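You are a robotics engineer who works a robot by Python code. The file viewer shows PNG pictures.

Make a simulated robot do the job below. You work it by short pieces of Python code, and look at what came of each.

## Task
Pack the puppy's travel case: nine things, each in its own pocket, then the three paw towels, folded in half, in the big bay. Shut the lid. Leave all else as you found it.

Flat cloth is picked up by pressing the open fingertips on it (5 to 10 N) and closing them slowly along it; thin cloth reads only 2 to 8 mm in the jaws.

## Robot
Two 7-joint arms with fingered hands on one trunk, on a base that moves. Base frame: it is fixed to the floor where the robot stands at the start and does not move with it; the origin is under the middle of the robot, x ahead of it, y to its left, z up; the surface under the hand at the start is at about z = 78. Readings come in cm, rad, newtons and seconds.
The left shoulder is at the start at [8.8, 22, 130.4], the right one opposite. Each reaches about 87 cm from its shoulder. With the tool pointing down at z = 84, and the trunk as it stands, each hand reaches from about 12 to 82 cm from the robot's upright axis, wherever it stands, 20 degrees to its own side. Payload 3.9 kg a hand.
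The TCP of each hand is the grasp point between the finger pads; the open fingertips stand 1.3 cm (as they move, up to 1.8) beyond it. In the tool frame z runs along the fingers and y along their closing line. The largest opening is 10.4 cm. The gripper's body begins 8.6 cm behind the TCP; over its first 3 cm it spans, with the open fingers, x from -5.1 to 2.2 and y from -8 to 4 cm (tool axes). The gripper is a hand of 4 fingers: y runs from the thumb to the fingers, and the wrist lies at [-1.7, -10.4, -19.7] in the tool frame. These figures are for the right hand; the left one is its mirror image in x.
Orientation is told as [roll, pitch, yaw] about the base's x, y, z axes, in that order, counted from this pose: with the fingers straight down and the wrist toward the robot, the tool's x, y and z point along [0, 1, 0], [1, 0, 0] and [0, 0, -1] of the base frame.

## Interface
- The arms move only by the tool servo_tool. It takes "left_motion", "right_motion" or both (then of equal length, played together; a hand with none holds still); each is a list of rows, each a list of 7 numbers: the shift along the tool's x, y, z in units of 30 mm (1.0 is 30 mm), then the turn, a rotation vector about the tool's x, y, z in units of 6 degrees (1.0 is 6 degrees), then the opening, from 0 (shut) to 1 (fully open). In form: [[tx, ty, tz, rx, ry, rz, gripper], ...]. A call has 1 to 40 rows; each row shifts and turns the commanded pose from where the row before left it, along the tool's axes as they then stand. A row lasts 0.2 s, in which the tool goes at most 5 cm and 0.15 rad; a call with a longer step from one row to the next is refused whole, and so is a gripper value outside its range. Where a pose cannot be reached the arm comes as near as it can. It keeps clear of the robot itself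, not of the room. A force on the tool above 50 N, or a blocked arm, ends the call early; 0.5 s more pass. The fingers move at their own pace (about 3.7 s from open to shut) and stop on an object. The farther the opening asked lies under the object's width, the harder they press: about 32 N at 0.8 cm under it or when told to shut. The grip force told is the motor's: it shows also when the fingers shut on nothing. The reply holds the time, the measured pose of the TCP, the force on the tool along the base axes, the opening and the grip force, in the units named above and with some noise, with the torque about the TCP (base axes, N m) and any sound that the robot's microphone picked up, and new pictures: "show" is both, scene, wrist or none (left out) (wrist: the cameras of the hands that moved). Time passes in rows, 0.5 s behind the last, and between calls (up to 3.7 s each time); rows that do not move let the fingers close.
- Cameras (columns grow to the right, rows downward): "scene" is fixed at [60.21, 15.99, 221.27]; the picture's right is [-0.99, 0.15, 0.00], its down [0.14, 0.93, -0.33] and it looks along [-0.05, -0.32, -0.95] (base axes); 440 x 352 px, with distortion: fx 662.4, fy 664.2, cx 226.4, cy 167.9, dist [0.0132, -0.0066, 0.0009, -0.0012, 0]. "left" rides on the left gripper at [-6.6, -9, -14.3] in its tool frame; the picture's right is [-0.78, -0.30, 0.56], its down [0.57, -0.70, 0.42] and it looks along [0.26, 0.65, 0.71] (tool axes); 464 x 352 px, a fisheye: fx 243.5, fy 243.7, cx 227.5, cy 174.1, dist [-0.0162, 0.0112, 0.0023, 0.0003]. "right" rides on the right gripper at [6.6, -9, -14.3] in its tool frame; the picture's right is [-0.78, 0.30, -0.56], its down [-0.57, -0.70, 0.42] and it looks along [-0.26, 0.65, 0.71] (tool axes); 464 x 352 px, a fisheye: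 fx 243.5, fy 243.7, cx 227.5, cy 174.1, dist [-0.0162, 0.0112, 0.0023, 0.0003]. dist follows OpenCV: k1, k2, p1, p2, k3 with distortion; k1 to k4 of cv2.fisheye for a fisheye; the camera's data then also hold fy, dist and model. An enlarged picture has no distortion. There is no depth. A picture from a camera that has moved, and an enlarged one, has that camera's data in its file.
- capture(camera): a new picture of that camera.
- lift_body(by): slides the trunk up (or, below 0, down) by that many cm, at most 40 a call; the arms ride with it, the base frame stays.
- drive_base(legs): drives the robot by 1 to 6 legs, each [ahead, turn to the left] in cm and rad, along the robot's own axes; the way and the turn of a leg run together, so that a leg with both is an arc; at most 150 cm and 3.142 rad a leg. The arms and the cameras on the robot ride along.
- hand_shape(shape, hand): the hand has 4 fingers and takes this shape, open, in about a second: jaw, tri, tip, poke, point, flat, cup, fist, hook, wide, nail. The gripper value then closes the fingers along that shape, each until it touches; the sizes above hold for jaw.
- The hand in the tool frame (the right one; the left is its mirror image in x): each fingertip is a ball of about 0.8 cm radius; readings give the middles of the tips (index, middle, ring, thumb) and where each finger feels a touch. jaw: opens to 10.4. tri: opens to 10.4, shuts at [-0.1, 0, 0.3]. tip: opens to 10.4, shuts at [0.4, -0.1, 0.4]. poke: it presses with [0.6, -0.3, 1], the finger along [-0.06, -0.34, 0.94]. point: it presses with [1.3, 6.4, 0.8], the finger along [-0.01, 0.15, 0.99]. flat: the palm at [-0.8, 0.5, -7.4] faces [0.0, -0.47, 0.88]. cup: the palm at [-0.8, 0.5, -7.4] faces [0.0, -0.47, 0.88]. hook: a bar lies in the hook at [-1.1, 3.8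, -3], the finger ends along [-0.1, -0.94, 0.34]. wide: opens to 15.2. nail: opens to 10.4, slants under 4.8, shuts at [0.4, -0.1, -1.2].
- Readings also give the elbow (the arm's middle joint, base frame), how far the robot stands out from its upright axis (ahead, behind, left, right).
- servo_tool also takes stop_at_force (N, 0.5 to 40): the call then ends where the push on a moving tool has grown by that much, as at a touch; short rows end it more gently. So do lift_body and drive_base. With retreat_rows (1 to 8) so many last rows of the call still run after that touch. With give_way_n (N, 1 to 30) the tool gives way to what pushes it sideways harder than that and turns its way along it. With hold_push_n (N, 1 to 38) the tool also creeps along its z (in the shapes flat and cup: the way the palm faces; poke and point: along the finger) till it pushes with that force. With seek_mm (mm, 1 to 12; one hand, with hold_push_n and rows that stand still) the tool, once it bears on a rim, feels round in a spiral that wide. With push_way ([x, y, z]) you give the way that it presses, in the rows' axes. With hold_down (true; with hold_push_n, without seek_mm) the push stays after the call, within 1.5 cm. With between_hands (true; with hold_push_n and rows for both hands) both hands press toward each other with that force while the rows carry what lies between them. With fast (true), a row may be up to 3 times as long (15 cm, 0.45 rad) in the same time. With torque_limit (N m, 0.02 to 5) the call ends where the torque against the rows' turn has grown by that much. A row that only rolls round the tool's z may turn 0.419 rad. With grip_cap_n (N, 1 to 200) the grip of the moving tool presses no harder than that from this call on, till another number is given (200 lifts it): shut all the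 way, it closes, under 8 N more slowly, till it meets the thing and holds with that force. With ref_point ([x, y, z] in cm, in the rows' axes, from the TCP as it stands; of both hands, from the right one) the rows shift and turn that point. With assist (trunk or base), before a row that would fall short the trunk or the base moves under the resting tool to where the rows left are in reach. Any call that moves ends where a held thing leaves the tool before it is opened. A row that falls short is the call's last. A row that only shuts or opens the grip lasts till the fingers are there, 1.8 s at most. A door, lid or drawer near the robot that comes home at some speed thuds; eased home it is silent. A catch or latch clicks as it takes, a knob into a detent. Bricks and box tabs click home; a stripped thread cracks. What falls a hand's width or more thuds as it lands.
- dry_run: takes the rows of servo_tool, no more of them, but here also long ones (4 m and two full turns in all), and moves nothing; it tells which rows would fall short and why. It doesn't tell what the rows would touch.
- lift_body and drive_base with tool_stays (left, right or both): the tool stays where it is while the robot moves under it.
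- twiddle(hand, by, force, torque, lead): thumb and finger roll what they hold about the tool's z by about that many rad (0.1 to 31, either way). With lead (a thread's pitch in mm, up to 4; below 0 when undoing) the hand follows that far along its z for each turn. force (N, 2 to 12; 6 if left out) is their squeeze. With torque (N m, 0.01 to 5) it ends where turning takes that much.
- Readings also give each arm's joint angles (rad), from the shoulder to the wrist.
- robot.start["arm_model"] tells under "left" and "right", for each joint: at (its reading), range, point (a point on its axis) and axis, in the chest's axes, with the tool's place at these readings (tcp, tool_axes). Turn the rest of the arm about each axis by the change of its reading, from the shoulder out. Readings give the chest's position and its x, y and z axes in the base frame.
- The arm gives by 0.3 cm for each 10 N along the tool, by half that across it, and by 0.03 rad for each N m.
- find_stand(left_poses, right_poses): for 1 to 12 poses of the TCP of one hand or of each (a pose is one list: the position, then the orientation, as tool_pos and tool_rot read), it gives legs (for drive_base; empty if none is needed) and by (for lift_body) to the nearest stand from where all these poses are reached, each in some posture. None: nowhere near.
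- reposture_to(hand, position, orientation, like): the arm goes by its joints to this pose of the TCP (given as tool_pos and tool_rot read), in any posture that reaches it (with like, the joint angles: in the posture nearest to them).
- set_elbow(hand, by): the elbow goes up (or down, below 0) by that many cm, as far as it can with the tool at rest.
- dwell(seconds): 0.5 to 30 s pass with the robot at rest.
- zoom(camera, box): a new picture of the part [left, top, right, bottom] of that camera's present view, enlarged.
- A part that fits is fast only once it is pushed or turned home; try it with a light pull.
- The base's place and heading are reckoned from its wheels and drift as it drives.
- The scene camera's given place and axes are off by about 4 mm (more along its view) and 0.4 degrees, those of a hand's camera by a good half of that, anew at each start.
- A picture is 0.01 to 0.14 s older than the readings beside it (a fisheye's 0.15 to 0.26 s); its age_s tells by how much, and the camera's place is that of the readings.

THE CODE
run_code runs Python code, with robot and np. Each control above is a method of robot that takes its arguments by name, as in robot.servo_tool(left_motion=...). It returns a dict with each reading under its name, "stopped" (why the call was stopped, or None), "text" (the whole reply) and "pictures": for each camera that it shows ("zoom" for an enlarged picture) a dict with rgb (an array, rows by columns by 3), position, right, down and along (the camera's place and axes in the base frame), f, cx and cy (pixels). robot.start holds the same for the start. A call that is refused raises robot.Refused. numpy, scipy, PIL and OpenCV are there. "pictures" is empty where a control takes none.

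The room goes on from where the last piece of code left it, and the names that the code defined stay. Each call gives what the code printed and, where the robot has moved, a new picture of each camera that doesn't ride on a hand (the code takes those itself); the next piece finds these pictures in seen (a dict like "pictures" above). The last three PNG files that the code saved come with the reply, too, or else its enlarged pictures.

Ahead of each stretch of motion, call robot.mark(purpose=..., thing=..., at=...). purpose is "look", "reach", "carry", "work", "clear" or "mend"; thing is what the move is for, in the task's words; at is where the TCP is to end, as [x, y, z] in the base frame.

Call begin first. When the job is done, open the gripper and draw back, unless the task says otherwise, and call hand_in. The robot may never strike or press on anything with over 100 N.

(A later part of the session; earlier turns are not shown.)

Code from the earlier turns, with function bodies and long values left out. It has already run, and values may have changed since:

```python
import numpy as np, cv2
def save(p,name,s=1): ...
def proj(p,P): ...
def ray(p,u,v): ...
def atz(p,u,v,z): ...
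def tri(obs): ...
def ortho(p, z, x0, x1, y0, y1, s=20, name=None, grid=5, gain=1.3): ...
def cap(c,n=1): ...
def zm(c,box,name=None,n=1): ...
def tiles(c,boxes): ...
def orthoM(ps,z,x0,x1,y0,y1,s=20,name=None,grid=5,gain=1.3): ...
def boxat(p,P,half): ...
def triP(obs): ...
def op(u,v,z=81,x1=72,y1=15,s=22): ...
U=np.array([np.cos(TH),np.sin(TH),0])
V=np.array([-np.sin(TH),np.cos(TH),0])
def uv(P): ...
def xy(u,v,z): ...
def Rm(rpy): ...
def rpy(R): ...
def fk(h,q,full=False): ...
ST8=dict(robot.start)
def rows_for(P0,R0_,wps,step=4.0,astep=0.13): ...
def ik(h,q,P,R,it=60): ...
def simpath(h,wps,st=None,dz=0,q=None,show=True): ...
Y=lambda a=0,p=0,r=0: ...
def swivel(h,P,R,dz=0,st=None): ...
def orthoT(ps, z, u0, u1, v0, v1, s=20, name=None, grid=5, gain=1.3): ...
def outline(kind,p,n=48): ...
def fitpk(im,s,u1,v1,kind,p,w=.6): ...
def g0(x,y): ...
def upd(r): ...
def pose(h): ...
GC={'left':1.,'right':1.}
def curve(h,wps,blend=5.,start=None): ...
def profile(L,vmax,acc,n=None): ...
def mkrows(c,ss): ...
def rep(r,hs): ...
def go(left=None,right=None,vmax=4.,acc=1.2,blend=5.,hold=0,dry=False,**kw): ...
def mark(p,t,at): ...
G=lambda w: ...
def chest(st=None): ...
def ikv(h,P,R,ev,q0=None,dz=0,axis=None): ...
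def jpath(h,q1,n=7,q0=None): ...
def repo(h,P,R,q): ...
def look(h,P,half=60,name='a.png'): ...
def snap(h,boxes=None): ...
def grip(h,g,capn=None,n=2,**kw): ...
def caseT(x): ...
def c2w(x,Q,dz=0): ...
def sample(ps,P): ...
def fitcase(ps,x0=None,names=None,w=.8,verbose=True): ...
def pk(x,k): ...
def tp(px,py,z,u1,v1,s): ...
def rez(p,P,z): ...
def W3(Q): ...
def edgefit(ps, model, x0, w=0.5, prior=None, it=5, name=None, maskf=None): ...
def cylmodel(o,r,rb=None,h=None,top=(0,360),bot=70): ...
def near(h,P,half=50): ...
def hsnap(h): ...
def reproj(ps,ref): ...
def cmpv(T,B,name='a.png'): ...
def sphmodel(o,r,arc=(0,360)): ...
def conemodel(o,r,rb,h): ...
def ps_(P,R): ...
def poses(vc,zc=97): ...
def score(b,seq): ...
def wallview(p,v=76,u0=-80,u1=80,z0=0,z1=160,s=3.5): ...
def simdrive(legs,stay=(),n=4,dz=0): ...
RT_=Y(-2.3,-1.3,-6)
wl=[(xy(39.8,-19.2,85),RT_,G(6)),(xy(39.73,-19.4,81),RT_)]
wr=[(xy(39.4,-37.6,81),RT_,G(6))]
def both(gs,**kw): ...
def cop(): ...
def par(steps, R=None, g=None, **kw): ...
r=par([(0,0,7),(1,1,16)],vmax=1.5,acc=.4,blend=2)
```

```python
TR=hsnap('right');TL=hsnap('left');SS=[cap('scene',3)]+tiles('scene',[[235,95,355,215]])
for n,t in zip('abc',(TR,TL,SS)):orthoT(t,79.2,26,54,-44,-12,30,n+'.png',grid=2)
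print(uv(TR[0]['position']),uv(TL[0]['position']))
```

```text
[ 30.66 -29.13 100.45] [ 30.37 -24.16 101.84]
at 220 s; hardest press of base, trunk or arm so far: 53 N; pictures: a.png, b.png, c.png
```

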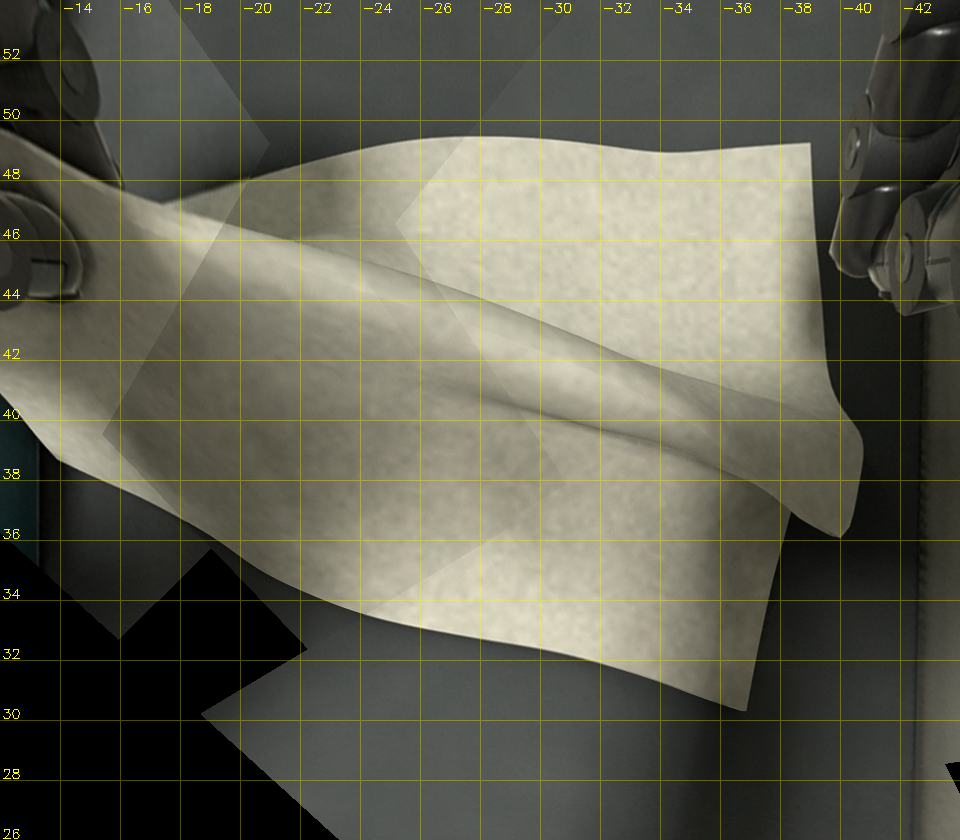

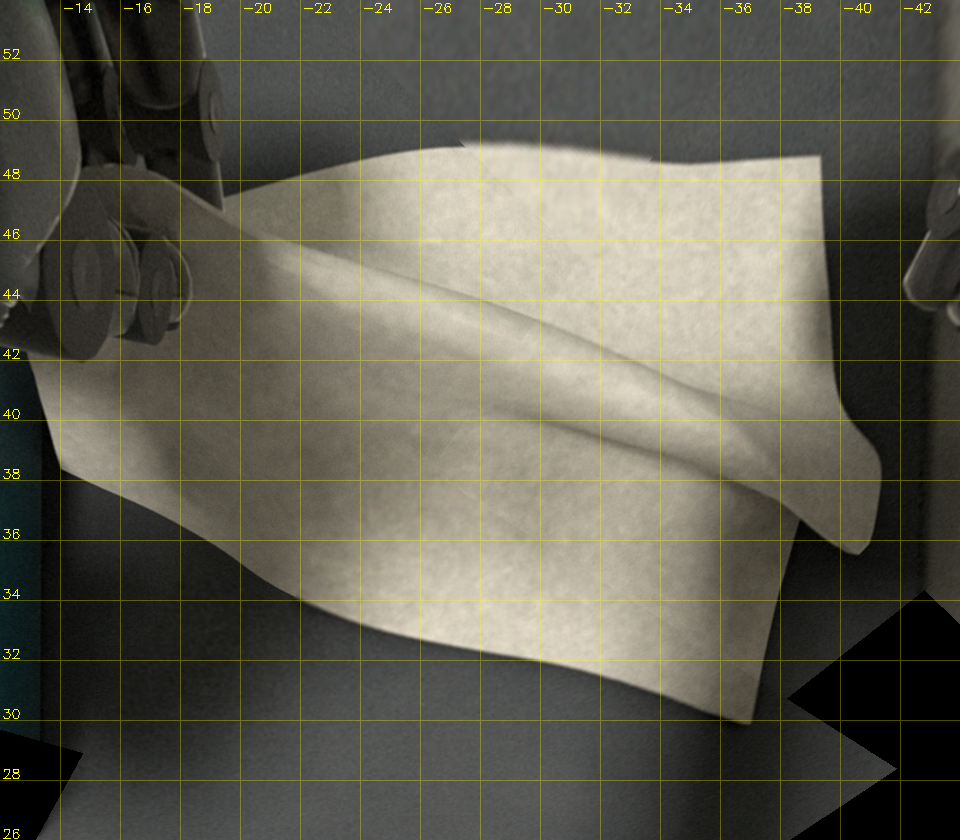

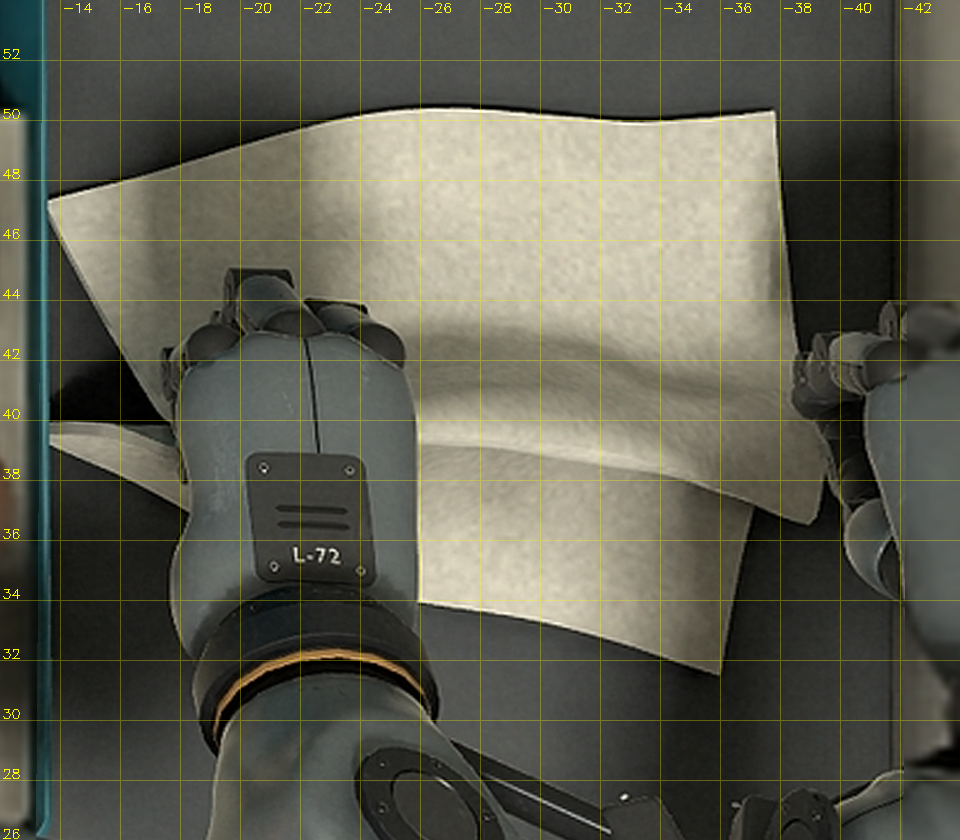

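```python
mark('mend','white paw towel',xy(40.2,-36.4,80.6))
PL=pose('left')[0]
r=go(left=[(PL,Y(-2.5,-1,-15),0)],right=[(xy(40.1,-36.6,87.2),Y(-8,0,0),G(8.4))],vmax=.8,acc=.4,hold=6,grip_cap_n=20)
go(right=[(xy(40.2,-36.4,80.6),Y(-8,0,0))],dry=True)
r=go(right=[(xy(40.2,-36.4,83.5),Y(-8,0,0),G(8.4))],vmax=1.2,acc=.5);print(ST8['right_fingertips'])
TR=hsnap('right');orthoT(TR,79.2,26,54,-44,-12,30,'a.png',grid=2);save(cap('left'),'b.png',2);zm('scene',[200,40,380,220],'c.png')
```

```text
left uvz [ 39.95 -19.4   87.07] rpy [-15.   -1.1  -2.5] F [-0.2, 0.1, -0.5] w 0.99 gf 19.5 elbow [ 34.34  22.2  109.1 ] q [ 1.    0.13 -1.43  1.41  0.28 -1.42  2.08]
right uvz [ 40.05 -36.61  87.18] rpy [ 0.1 -0.1 -8. ] F [0.0, 0.1, 0.5] w 8.38 gf 0.0 elbow [ -2.5  -23.21 101.59] q [ 0.24  0.58 -0.13  1.66  0.65 -1.15 -0.04]
  stopped: None | chest z 124.46 | clock: 223.4 ; left_mean force: [-0.22, -0.05, -0.31] ; right_mean force: [-0.03, 0.09, 0.4] ; left joints allow a turn about the tool's z of: [2.793, -0.873] ; right joints allow a turn about the tool's z of: [0.349, -1.745] ; hardest press of base, trunk or arm so far: 53 N ; stops so far: 2
4 every row is in reach
right uvz [ 40.24 -36.38  83.5 ] rpy [ 0.1 -0.1 -8. ] F [-0.4, 0.1, 0.4] w 8.38 gf 0.0 elbow [ -2.39 -22.39 100.99] q [ 0.23  0.55 -0.16  1.58  0.62 -1.07 -0.06]
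  stopped: None | chest z 124.46 | clock: 224.7 ; right joints allow a turn about the tool's z of: [0.349, -1.571] ; hardest press of base, trunk or arm so far: 53 N ; stops so far: 2
[[1.09, 4.99, 0.37], [-1.09, 4.96, 0.44], [-2.99, -0.66, -5.38], [-0.03, -5.05, 0.32]]
at 225 s; hardest press of base, trunk or arm so far: 53 N; pictures: scene, a.png, b.png, c.png
```

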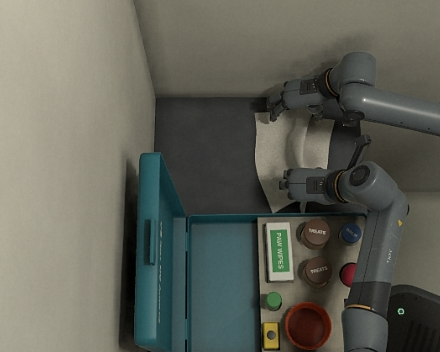

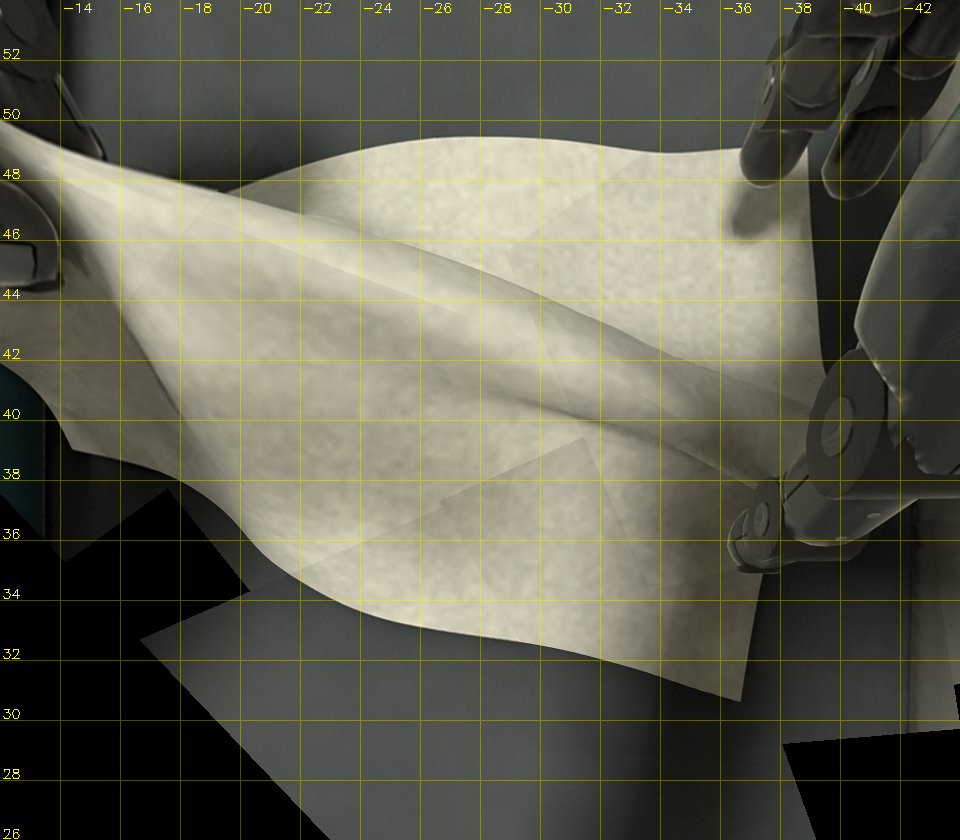

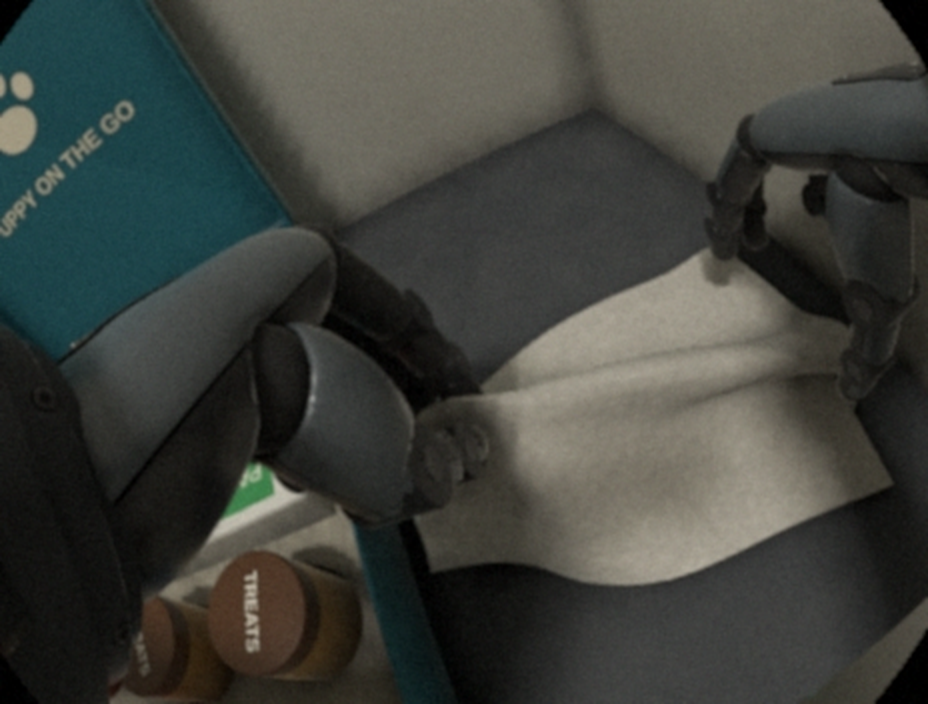

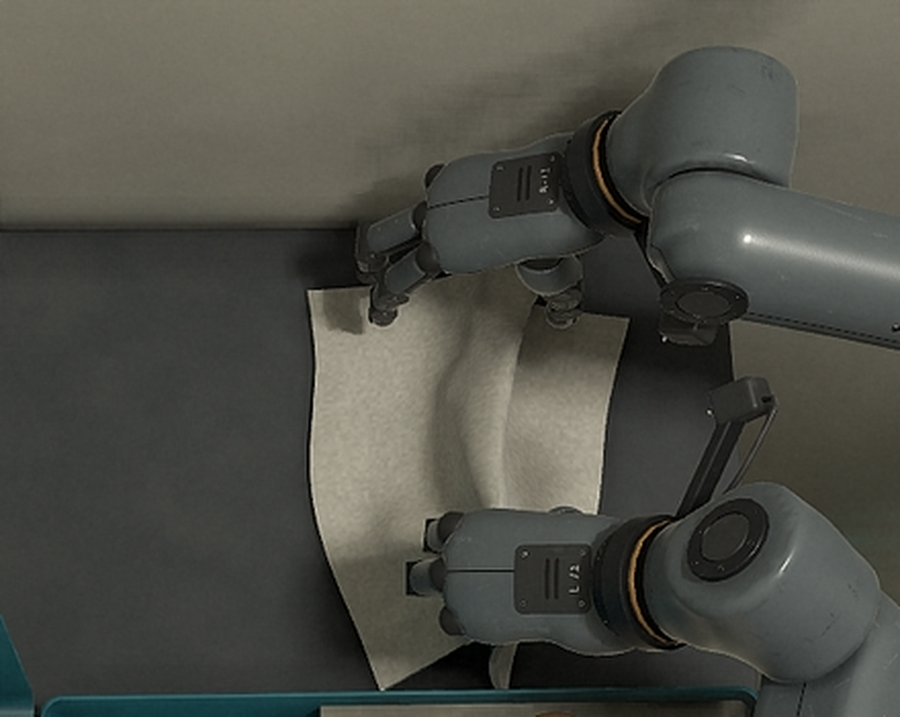

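```python
r=go(right=[(xy(40.2,-35.8,80.5),Y(-8,-.6,0),G(8.4))],vmax=1,acc=.4)
rows=[[0.]*6+[float(g)] for g in list(np.linspace(G(7.8),G(2.5),10))+[G(2.5)]]
r=upd(robot.servo_tool(right_motion=rows));GC['right']=G(2.5);rep(r,['right']);print(ST8['right_fingertips'])
save(cap('left'),'a.png',2);zm('left',[340,110,464,230],'b.png');zm('right',[150,140,290,280],'c.png')
```

```text
right uvz [ 40.21 -35.77  80.51] rpy [-0.3 -0.6 -8. ] F [0.0, 0.0, 0.6] w 8.38 gf 0.0 elbow [ -2.53 -21.48 100.41] q [ 0.21  0.52 -0.19  1.53  0.59 -0.99 -0.08]
  stopped: None | chest z 124.46 | clock: 226.0 ; right joints allow a turn about the tool's z of: [0.873, -1.396] ; hardest press of base, trunk or arm so far: 53 N ; stops so far: 2
right uvz [ 40.24 -35.78  80.54] rpy [-0.3 -0.6 -8. ] F [0.1, 0.2, 0.7] w 1.74 gf 3.5 elbow [ -2.53 -21.48 100.41] q [ 0.21  0.52 -0.19  1.53  0.59 -0.99 -0.07]
  stopped: None | chest z 124.46 | clock: 230.5 ; left_mean force: [-0.2, -0.01, -0.28] ; right_mean force: [0.02, 0.02, 0.48] ; right joints allow a turn about the tool's z of: [0.873, -1.396] ; hardest press of base, trunk or arm so far: 53 N ; stops so far: 2
[[0.82, 1.43, 0.29], [-1.14, 1.48, 0.19], [-2.98, -0.75, -6.14], [0.14, -0.79, 0.0]]
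at 231 s; hardest press of base, trunk or arm so far: 53 N; pictures: scene, a.png, b.png, c.png
```

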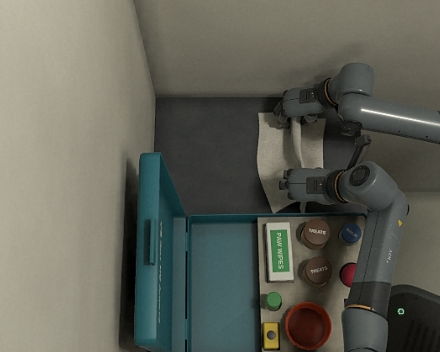

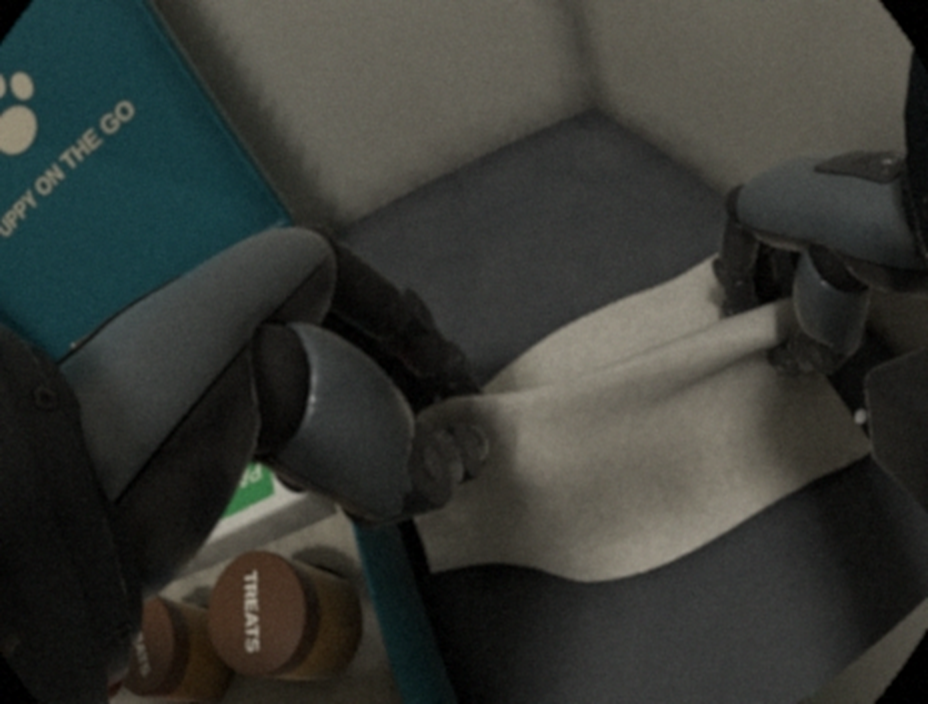

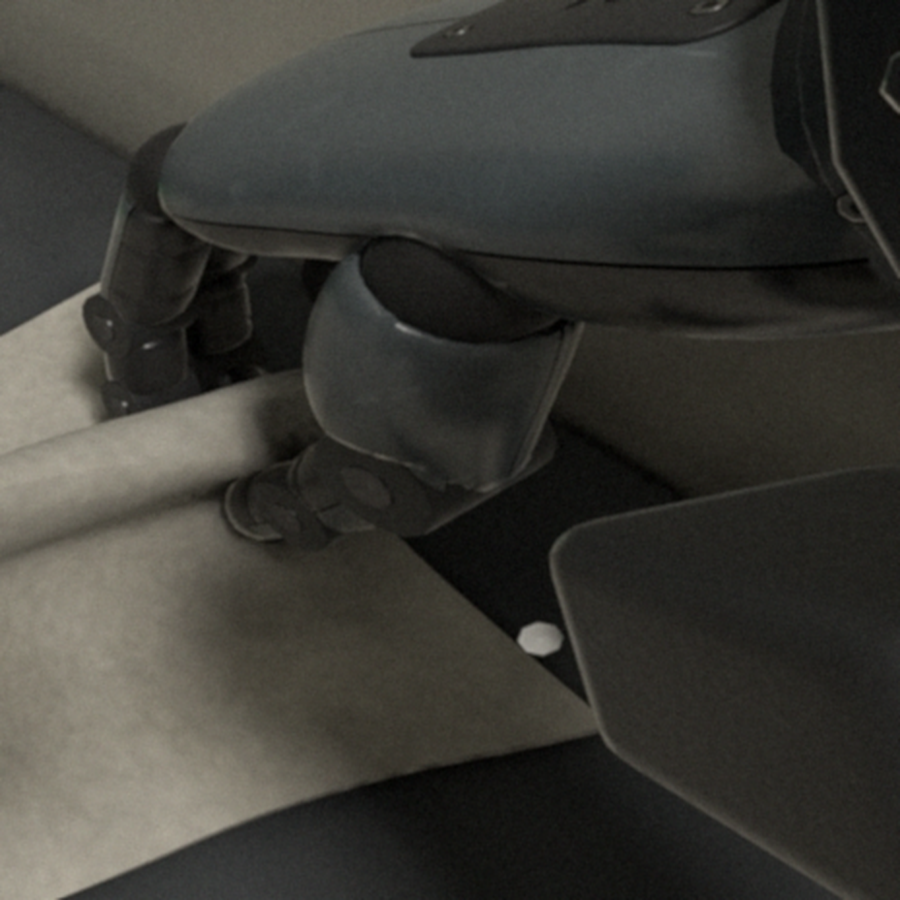

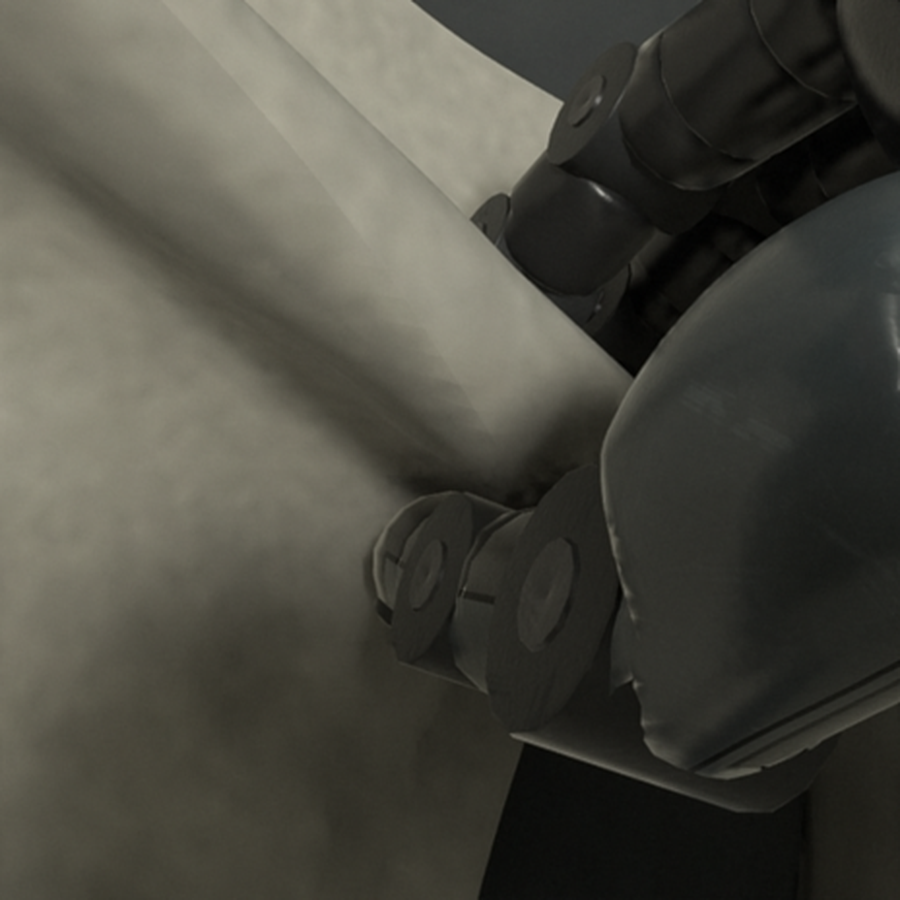

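```python
r=grip('right',0.,18,n=3)
zm('right',[150,140,290,280],'c.png')
mark('work','white paw towel',xy(40,-28,96))
r=go(left=[(xy(40,-19.4,87.5),Y(-2.5,-1,-10),0)],right=[(xy(39.8,-36.6,87.5),Y(-3,-.6,0),0)],vmax=1,acc=.3);print(ST8['left_fingertips'],ST8['right_fingertips'])
save(cap('left'),'a.png',2);save(cap('right'),'b.png',2)
```

```text
right uvz [ 40.24 -35.79  80.54] rpy [-0.3 -0.6 -8. ] F [0.1, 0.2, 0.5] w 0.96 gf 18.3 elbow [ -2.53 -21.48 100.41] q [ 0.21  0.52 -0.19  1.53  0.59 -0.99 -0.07]
  stopped: None | chest z 124.46 | clock: 232.2 ; left_mean force: [-0.21, 0.02, -0.27] ; right_mean force: [0.1, 0.04, 0.5] ; right joints allow a turn about the tool's z of: [0.873, -1.396] ; hardest press of base, trunk or arm so far: 53 N ; stops so far: 2
[[0.81, 1.2, 0.29], [-1.12, 1.09, 0.19], [-2.99, -0.56, -6.51], [0.0, -0.69, 0.09]]
left uvz [ 40.05 -19.35  87.55] rpy [-10.3  -0.9  -2.6] F [-0.2, 0.3, -0.1] w 0.99 gf 19.8 elbow [ 34.07  20.72 109.8 ] q [ 1.04  0.09 -1.42  1.37  0.34 -1.48  2.02]
right uvz [ 39.81 -36.64  87.52] rpy [ 0.  -0.7 -3.3] F [0.1, 0.3, 0.3] w 0.78 gf 18.1 elbow [ -2.89 -23.96 102.12] q [ 0.24  0.62 -0.13  1.66  0.74 -1.15 -0.13]
  stopped: None | chest z 124.46 | clock: 234.7 ; left joints allow a turn about the tool's z of: [2.618, -0.698] ; right joints allow a turn about the tool's z of: [0.175, -1.571] ; hardest press of base, trunk or arm so far: 53 N ; stops so far: 2
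[[-0.85, 1.38, 0.37], [1.1, 1.11, 0.33], [2.97, -0.45, -6.37], [-0.09, -0.34, 0.01]] [[0.86, 1.17, 0.46], [-1.1, 1.01, 0.19], [-2.99, -0.56, -6.51], [0.0, -0.69, 0.09]]
at 235 s; hardest press of base, trunk or arm so far: 53 N; pictures: scene, c.png, a.png, b.png
```

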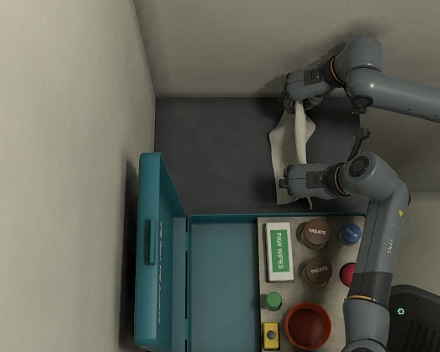

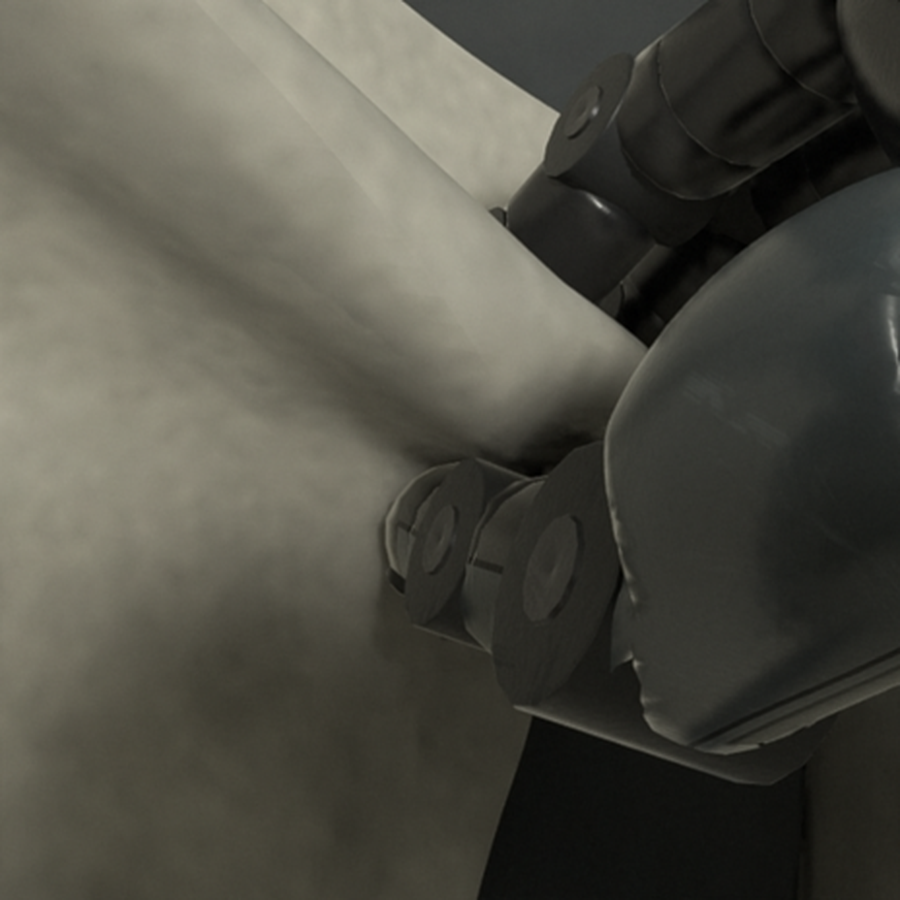

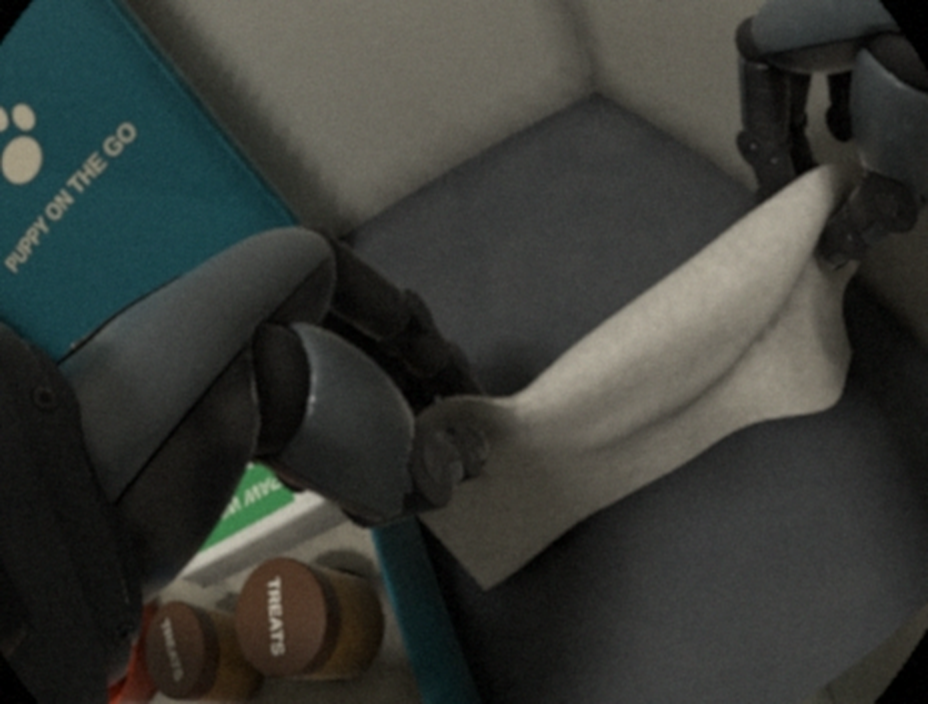

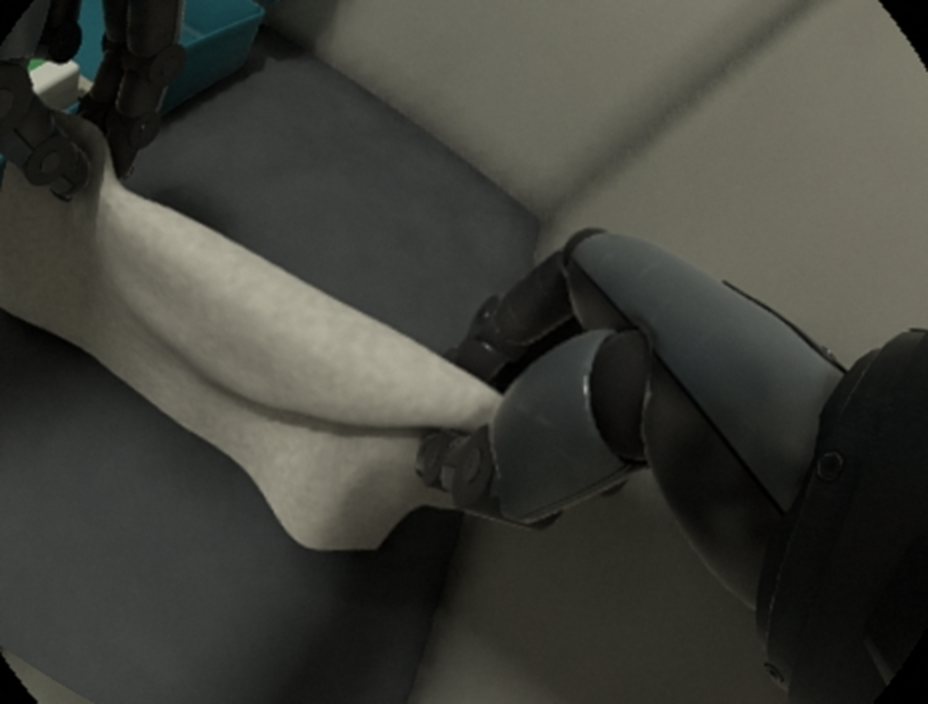

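```python
r=go(left=[(xy(40.2,-19,92),Y(-2,-1,-8),0),(xy(41,-17.3,97),Y(0,0,-6))],right=[(xy(40,-36.8,91.3),Y(-2,-.6,0),0),(xy(41,-35.4,96),Y(0,0,0))],vmax=1.5,acc=.4,blend=2);print(ST8['left_fingertips'],ST8['right_fingertips'])
save(cap('left'),'a.png',2);save(cap('right'),'b.png',2);zm('scene',[200,40,380,220],'c.png')
```

```text
left uvz [ 40.97 -17.42  96.99] rpy [-5.9 -0.2 -0. ] F [-0.3, -0.7, -0.2] w 0.99 gf 20.2 elbow [ 36.2   20.64 113.28] q [ 1.14  0.15 -1.27  1.53  0.48 -1.74  1.93]
right uvz [ 40.97 -35.37  95.96] rpy [0.1 0.1 0.4] F [0.0, 1.0, 0.0] w 0.78 gf 17.6 elbow [ -0.83 -26.1  104.5 ] q [ 0.35  0.68 -0.1   1.76  0.83 -1.34 -0.09]
  stopped: None | chest z 124.53 | clock: 237.1 ; left joints allow a turn about the tool's z of: [3.142, -1.047] ; right joints allow a turn about the tool's z of: [0.175, -1.92] ; hardest press of base, trunk or arm so far: 53 N ; stops so far: 2
[[-0.85, 1.38, 0.37], [1.1, 1.11, 0.33], [2.97, -0.45, -6.37], [-0.09, -0.34, 0.01]] [[0.86, 1.17, 0.46], [-1.1, 1.01, 0.19], [-2.99, -0.56, -6.51], [0.08, -0.72, 0.09]]
at 238 s; hardest press of base, trunk or arm so far: 53 N; pictures: scene, a.png, b.png, c.png
```

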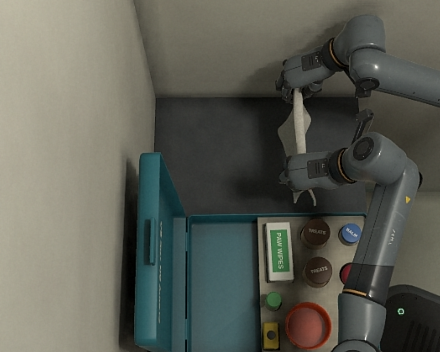

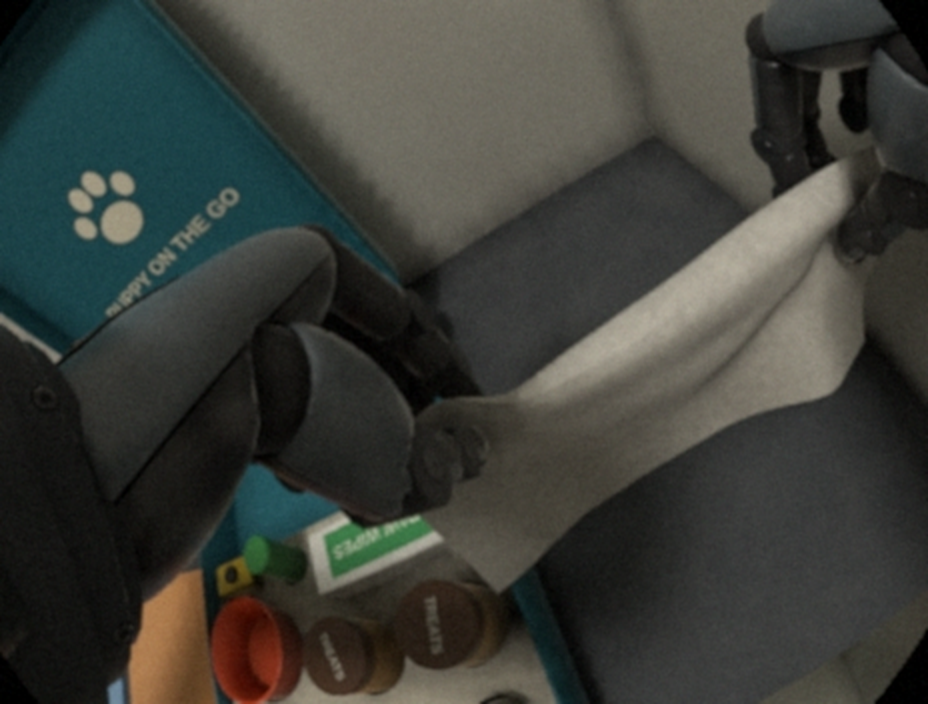

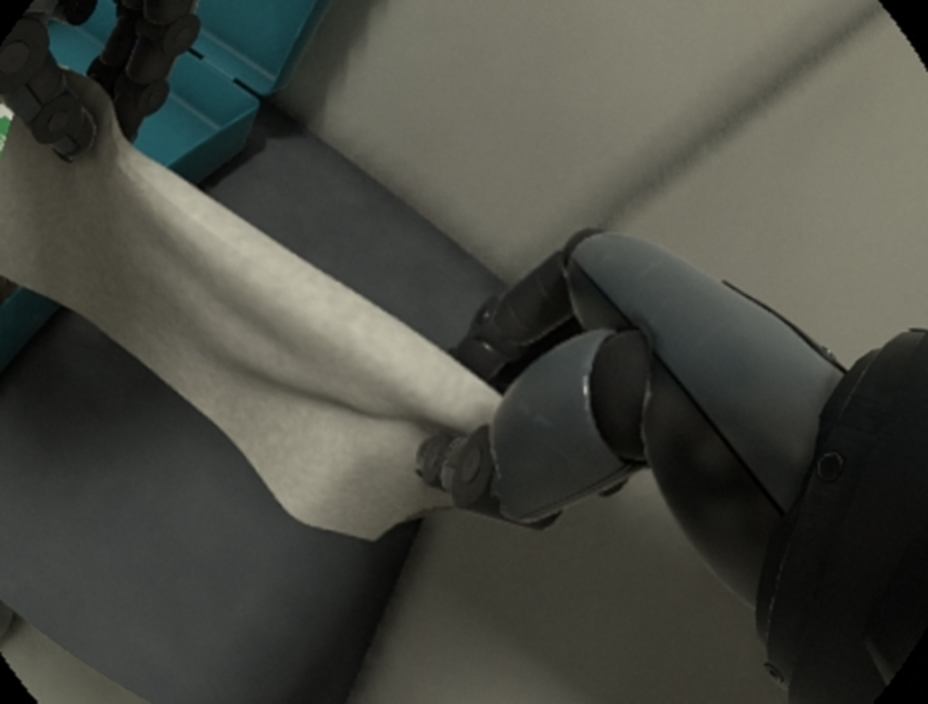

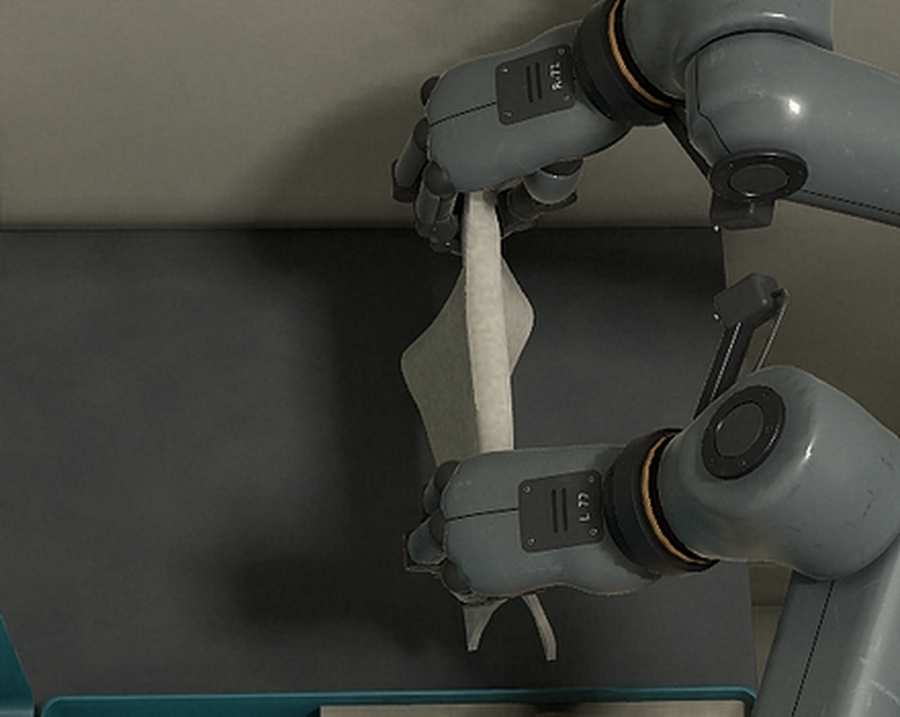

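```python
mark('carry','white paw towel',xy(59,1,81))
wl=[(xy(42,-14,99),Y(0,0,-6),0),(xy(44,10,99),Y(0,0,-4))];wr=[(xy(42,-32,98),Y(0,0,0),0),(xy(44,-8,98),Y(0,0,2))]
go(left=wl,dry=True);simpath('left',[w[:2] for w in wl]+[(xy(52,10,92),Y()),(xy(60,10,81.5),Y())]);simpath('right',[w[:2] for w in wr]+[(xy(52,-8,92),Y()),(xy(60,-8,81.5),Y())])
r=go(left=wl,right=wr,vmax=2.2,acc=.4,blend=2);print(ST8['left_fingertips'],ST8['right_fingertips'])
TL=hsnap('left');TR=hsnap('right');save(TL[0],'a.png',2);save(TR[0],'b.png',2);zm('scene',[170,180,350,352],'c.png')
```

```text
10 every row is in reach
[ 42. -14.  99.] elbow uvz [ 37.81  23.78 113.18] v range 21.0 23.8 wrist [ 31.56 -10.27 118.37] err 0.000 [ 1.11  0.26 -1.22  1.69  0.48 -1.8   1.91]
[44. 10. 99.] elbow uvz [ 37.    47.53 113.7 ] v range 25.8 47.5 wrist [ 33.56  13.05 118.49] err 0.000 [ 0.71  1.01 -1.07  2.44  0.44 -1.77  1.82]
[52. 10. 92.] elbow uvz [ 37.28  46.35 113.03] v range 46.4 47.5 wrist [ 41.56  11.68 111.65] err 0.000 [ 0.73  0.96 -1.15  2.11  0.4  -1.54  1.71]
[60. 10. 82.] elbow uvz [ 37.1   43.02 110.25] v range 43.0 46.2 wrist [ 49.56  11.68 101.15] err 0.000 [ 0.73  0.82 -1.24  1.64  0.32 -1.21  1.66]
[ 42. -32.  98.] elbow uvz [ 5.0000e-02 -2.5760e+01  1.0427e+02] v range -26.1 -25.8 wrist [ 31.56 -33.68 117.66] err 0.000 [ 0.37  0.66 -0.14  1.84  0.77 -1.39  0.01]
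[44. -8. 98.] elbow uvz [  4.3  -18.93 100.5 ] v range -25.2 -18.9 wrist [ 33.56 -10.36 117.59] err 0.000 [ 0.4   0.39 -0.57  2.09  0.36 -1.53  0.48]
[52. -8. 92.] elbow uvz [  8.92 -17.33 101.83] v range -18.8 -17.3 wrist [ 41.56  -9.68 111.66] err 0.000 [ 0.55  0.3  -0.65  1.69  0.32 -1.3   0.45]
[60. -8. 82.] elbow uvz [ 14.94 -13.08 104.47] v range -17.1 -13.1 wrist [ 49.56  -9.68 101.16] err 0.000 [ 0.74  0.12 -0.73  1.04  0.34 -0.9   0.41]
left uvz [43.9  10.04 99.  ] rpy [-4.   0.3  0.2] F [-0.5, -1.2, -0.1] w 0.99 gf 20.3 elbow [ 37.73  47.63 115.41] q [ 0.78  1.05 -1.13  2.46  0.48 -1.74  1.88]
right uvz [44.05 -8.02 97.99] rpy [ 1.9  0.1 -0.4] F [-0.1, 1.3, 0.3] w 0.78 gf 17.5 elbow [  4.38 -18.97 100.52] q [ 0.41  0.39 -0.57  2.08  0.35 -1.53  0.48]
  stopped: None | chest z 124.44 | clock: 242.2 ; left joints allow a turn about the tool's z of: [4.887, -0.873] ; right joints allow a turn about the tool's z of: [0.349, -3.84] ; hardest press of base, trunk or arm so far: 53 N ; stops so far: 2
[[-0.85, 1.38, 0.37], [1.1, 1.11, 0.33], [2.97, -0.45, -6.37], [-0.09, -0.34, 0.01]] [[0.86, 1.17, 0.46], [-1.1, 1.01, 0.19], [-2.99, -0.56, -6.51], [0.08, -0.72, 0.09]]
at 243 s; hardest press of base, trunk or arm so far: 53 N; pictures: scene, a.png, b.png, c.png
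```

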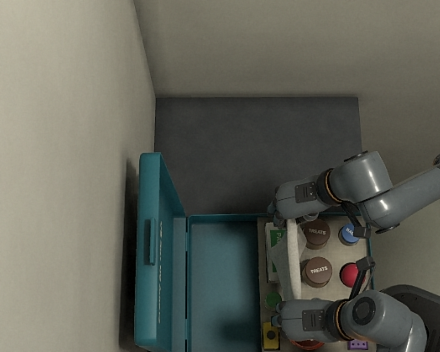

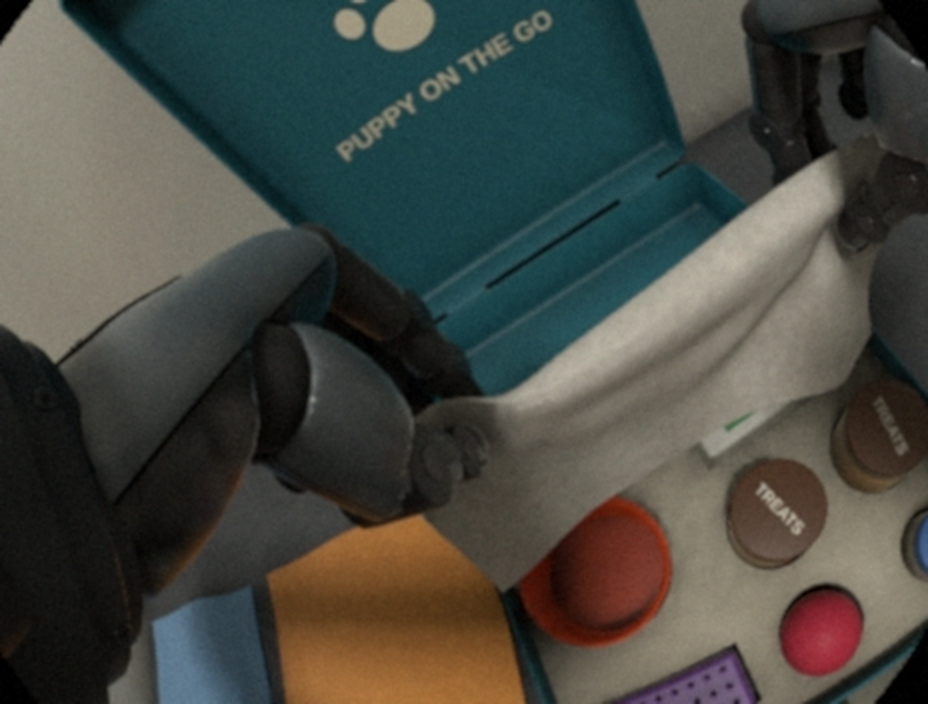

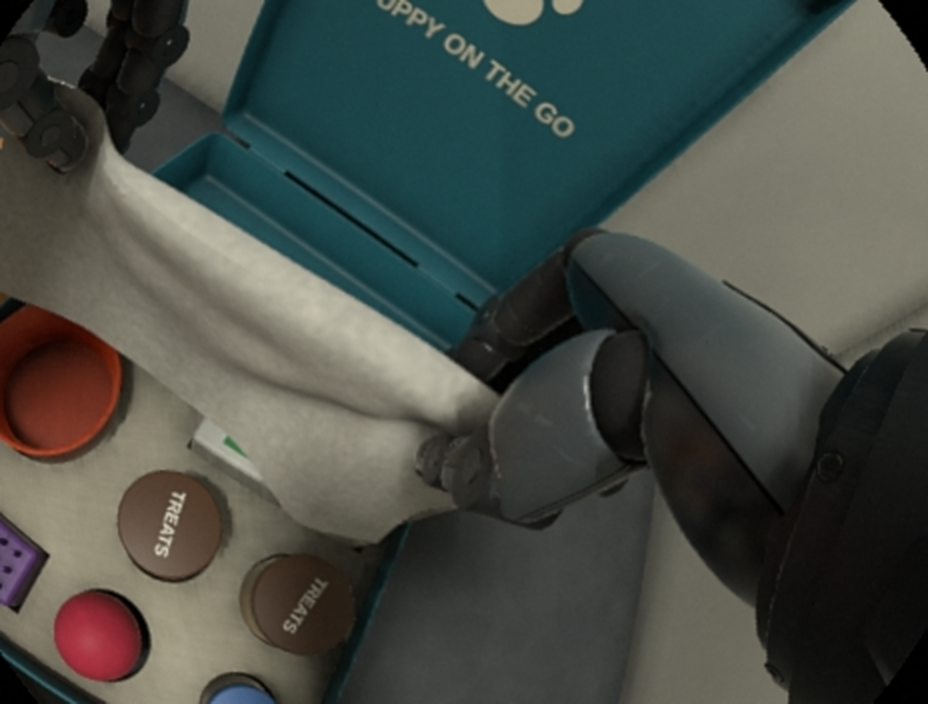

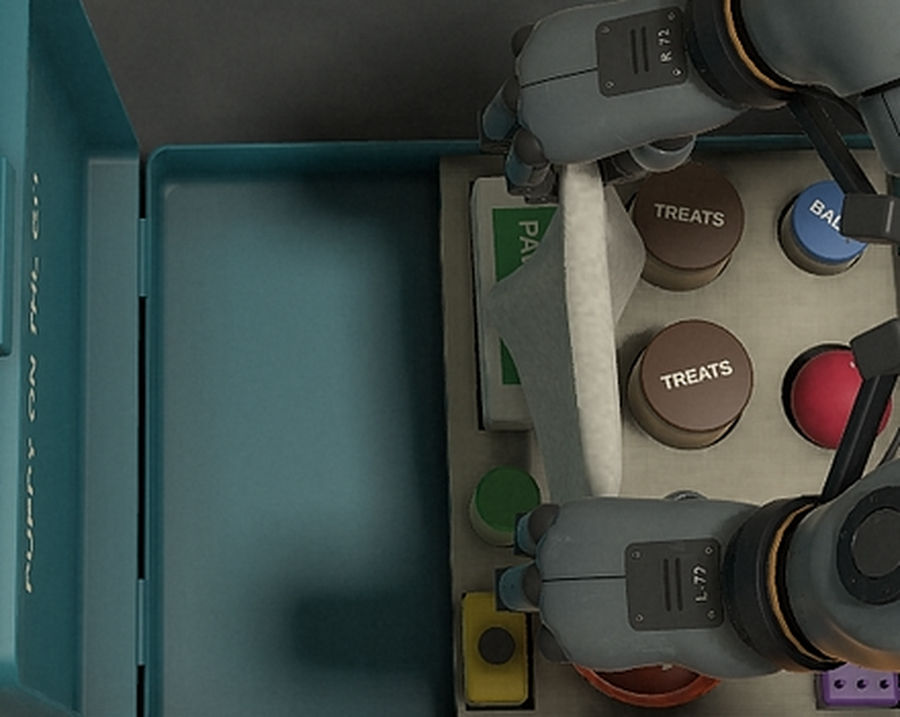

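```python
a=orthoT(TL,84.5,44,72,-17,21,24,'a.png',grid=2);b=orthoT(TR,84.5,44,72,-17,21,24,'b.png',grid=2)
S4=[cap('scene',3)]+tiles('scene',[[170,200,290,352]]);orthoT(S4,84.3,44,72,-17,21,24,'c.png',grid=2)
print(tri([(TL[0],502/2,590/2),(TL[0],502/2+1,590/2)]) if 0 else '')
for nm,a_,b_ in(('near right corner',(872,335),(375,541)),('near flare',(835,392),(297,520))):
    X,e=tri([(TL[0],a_[0]/2,a_[1]/2),(TR[0],b_[0]/2,b_[1]/2)]);print(nm,uv(X),e)
```

```text
near right corner [41.1  -8.99 90.93] [0.42 0.42]
near flare [40.07 -5.21 91.11] [0.45 0.45]
at 243 s; hardest press of base, trunk or arm so far: 53 N; pictures: a.png, b.png, c.png
```

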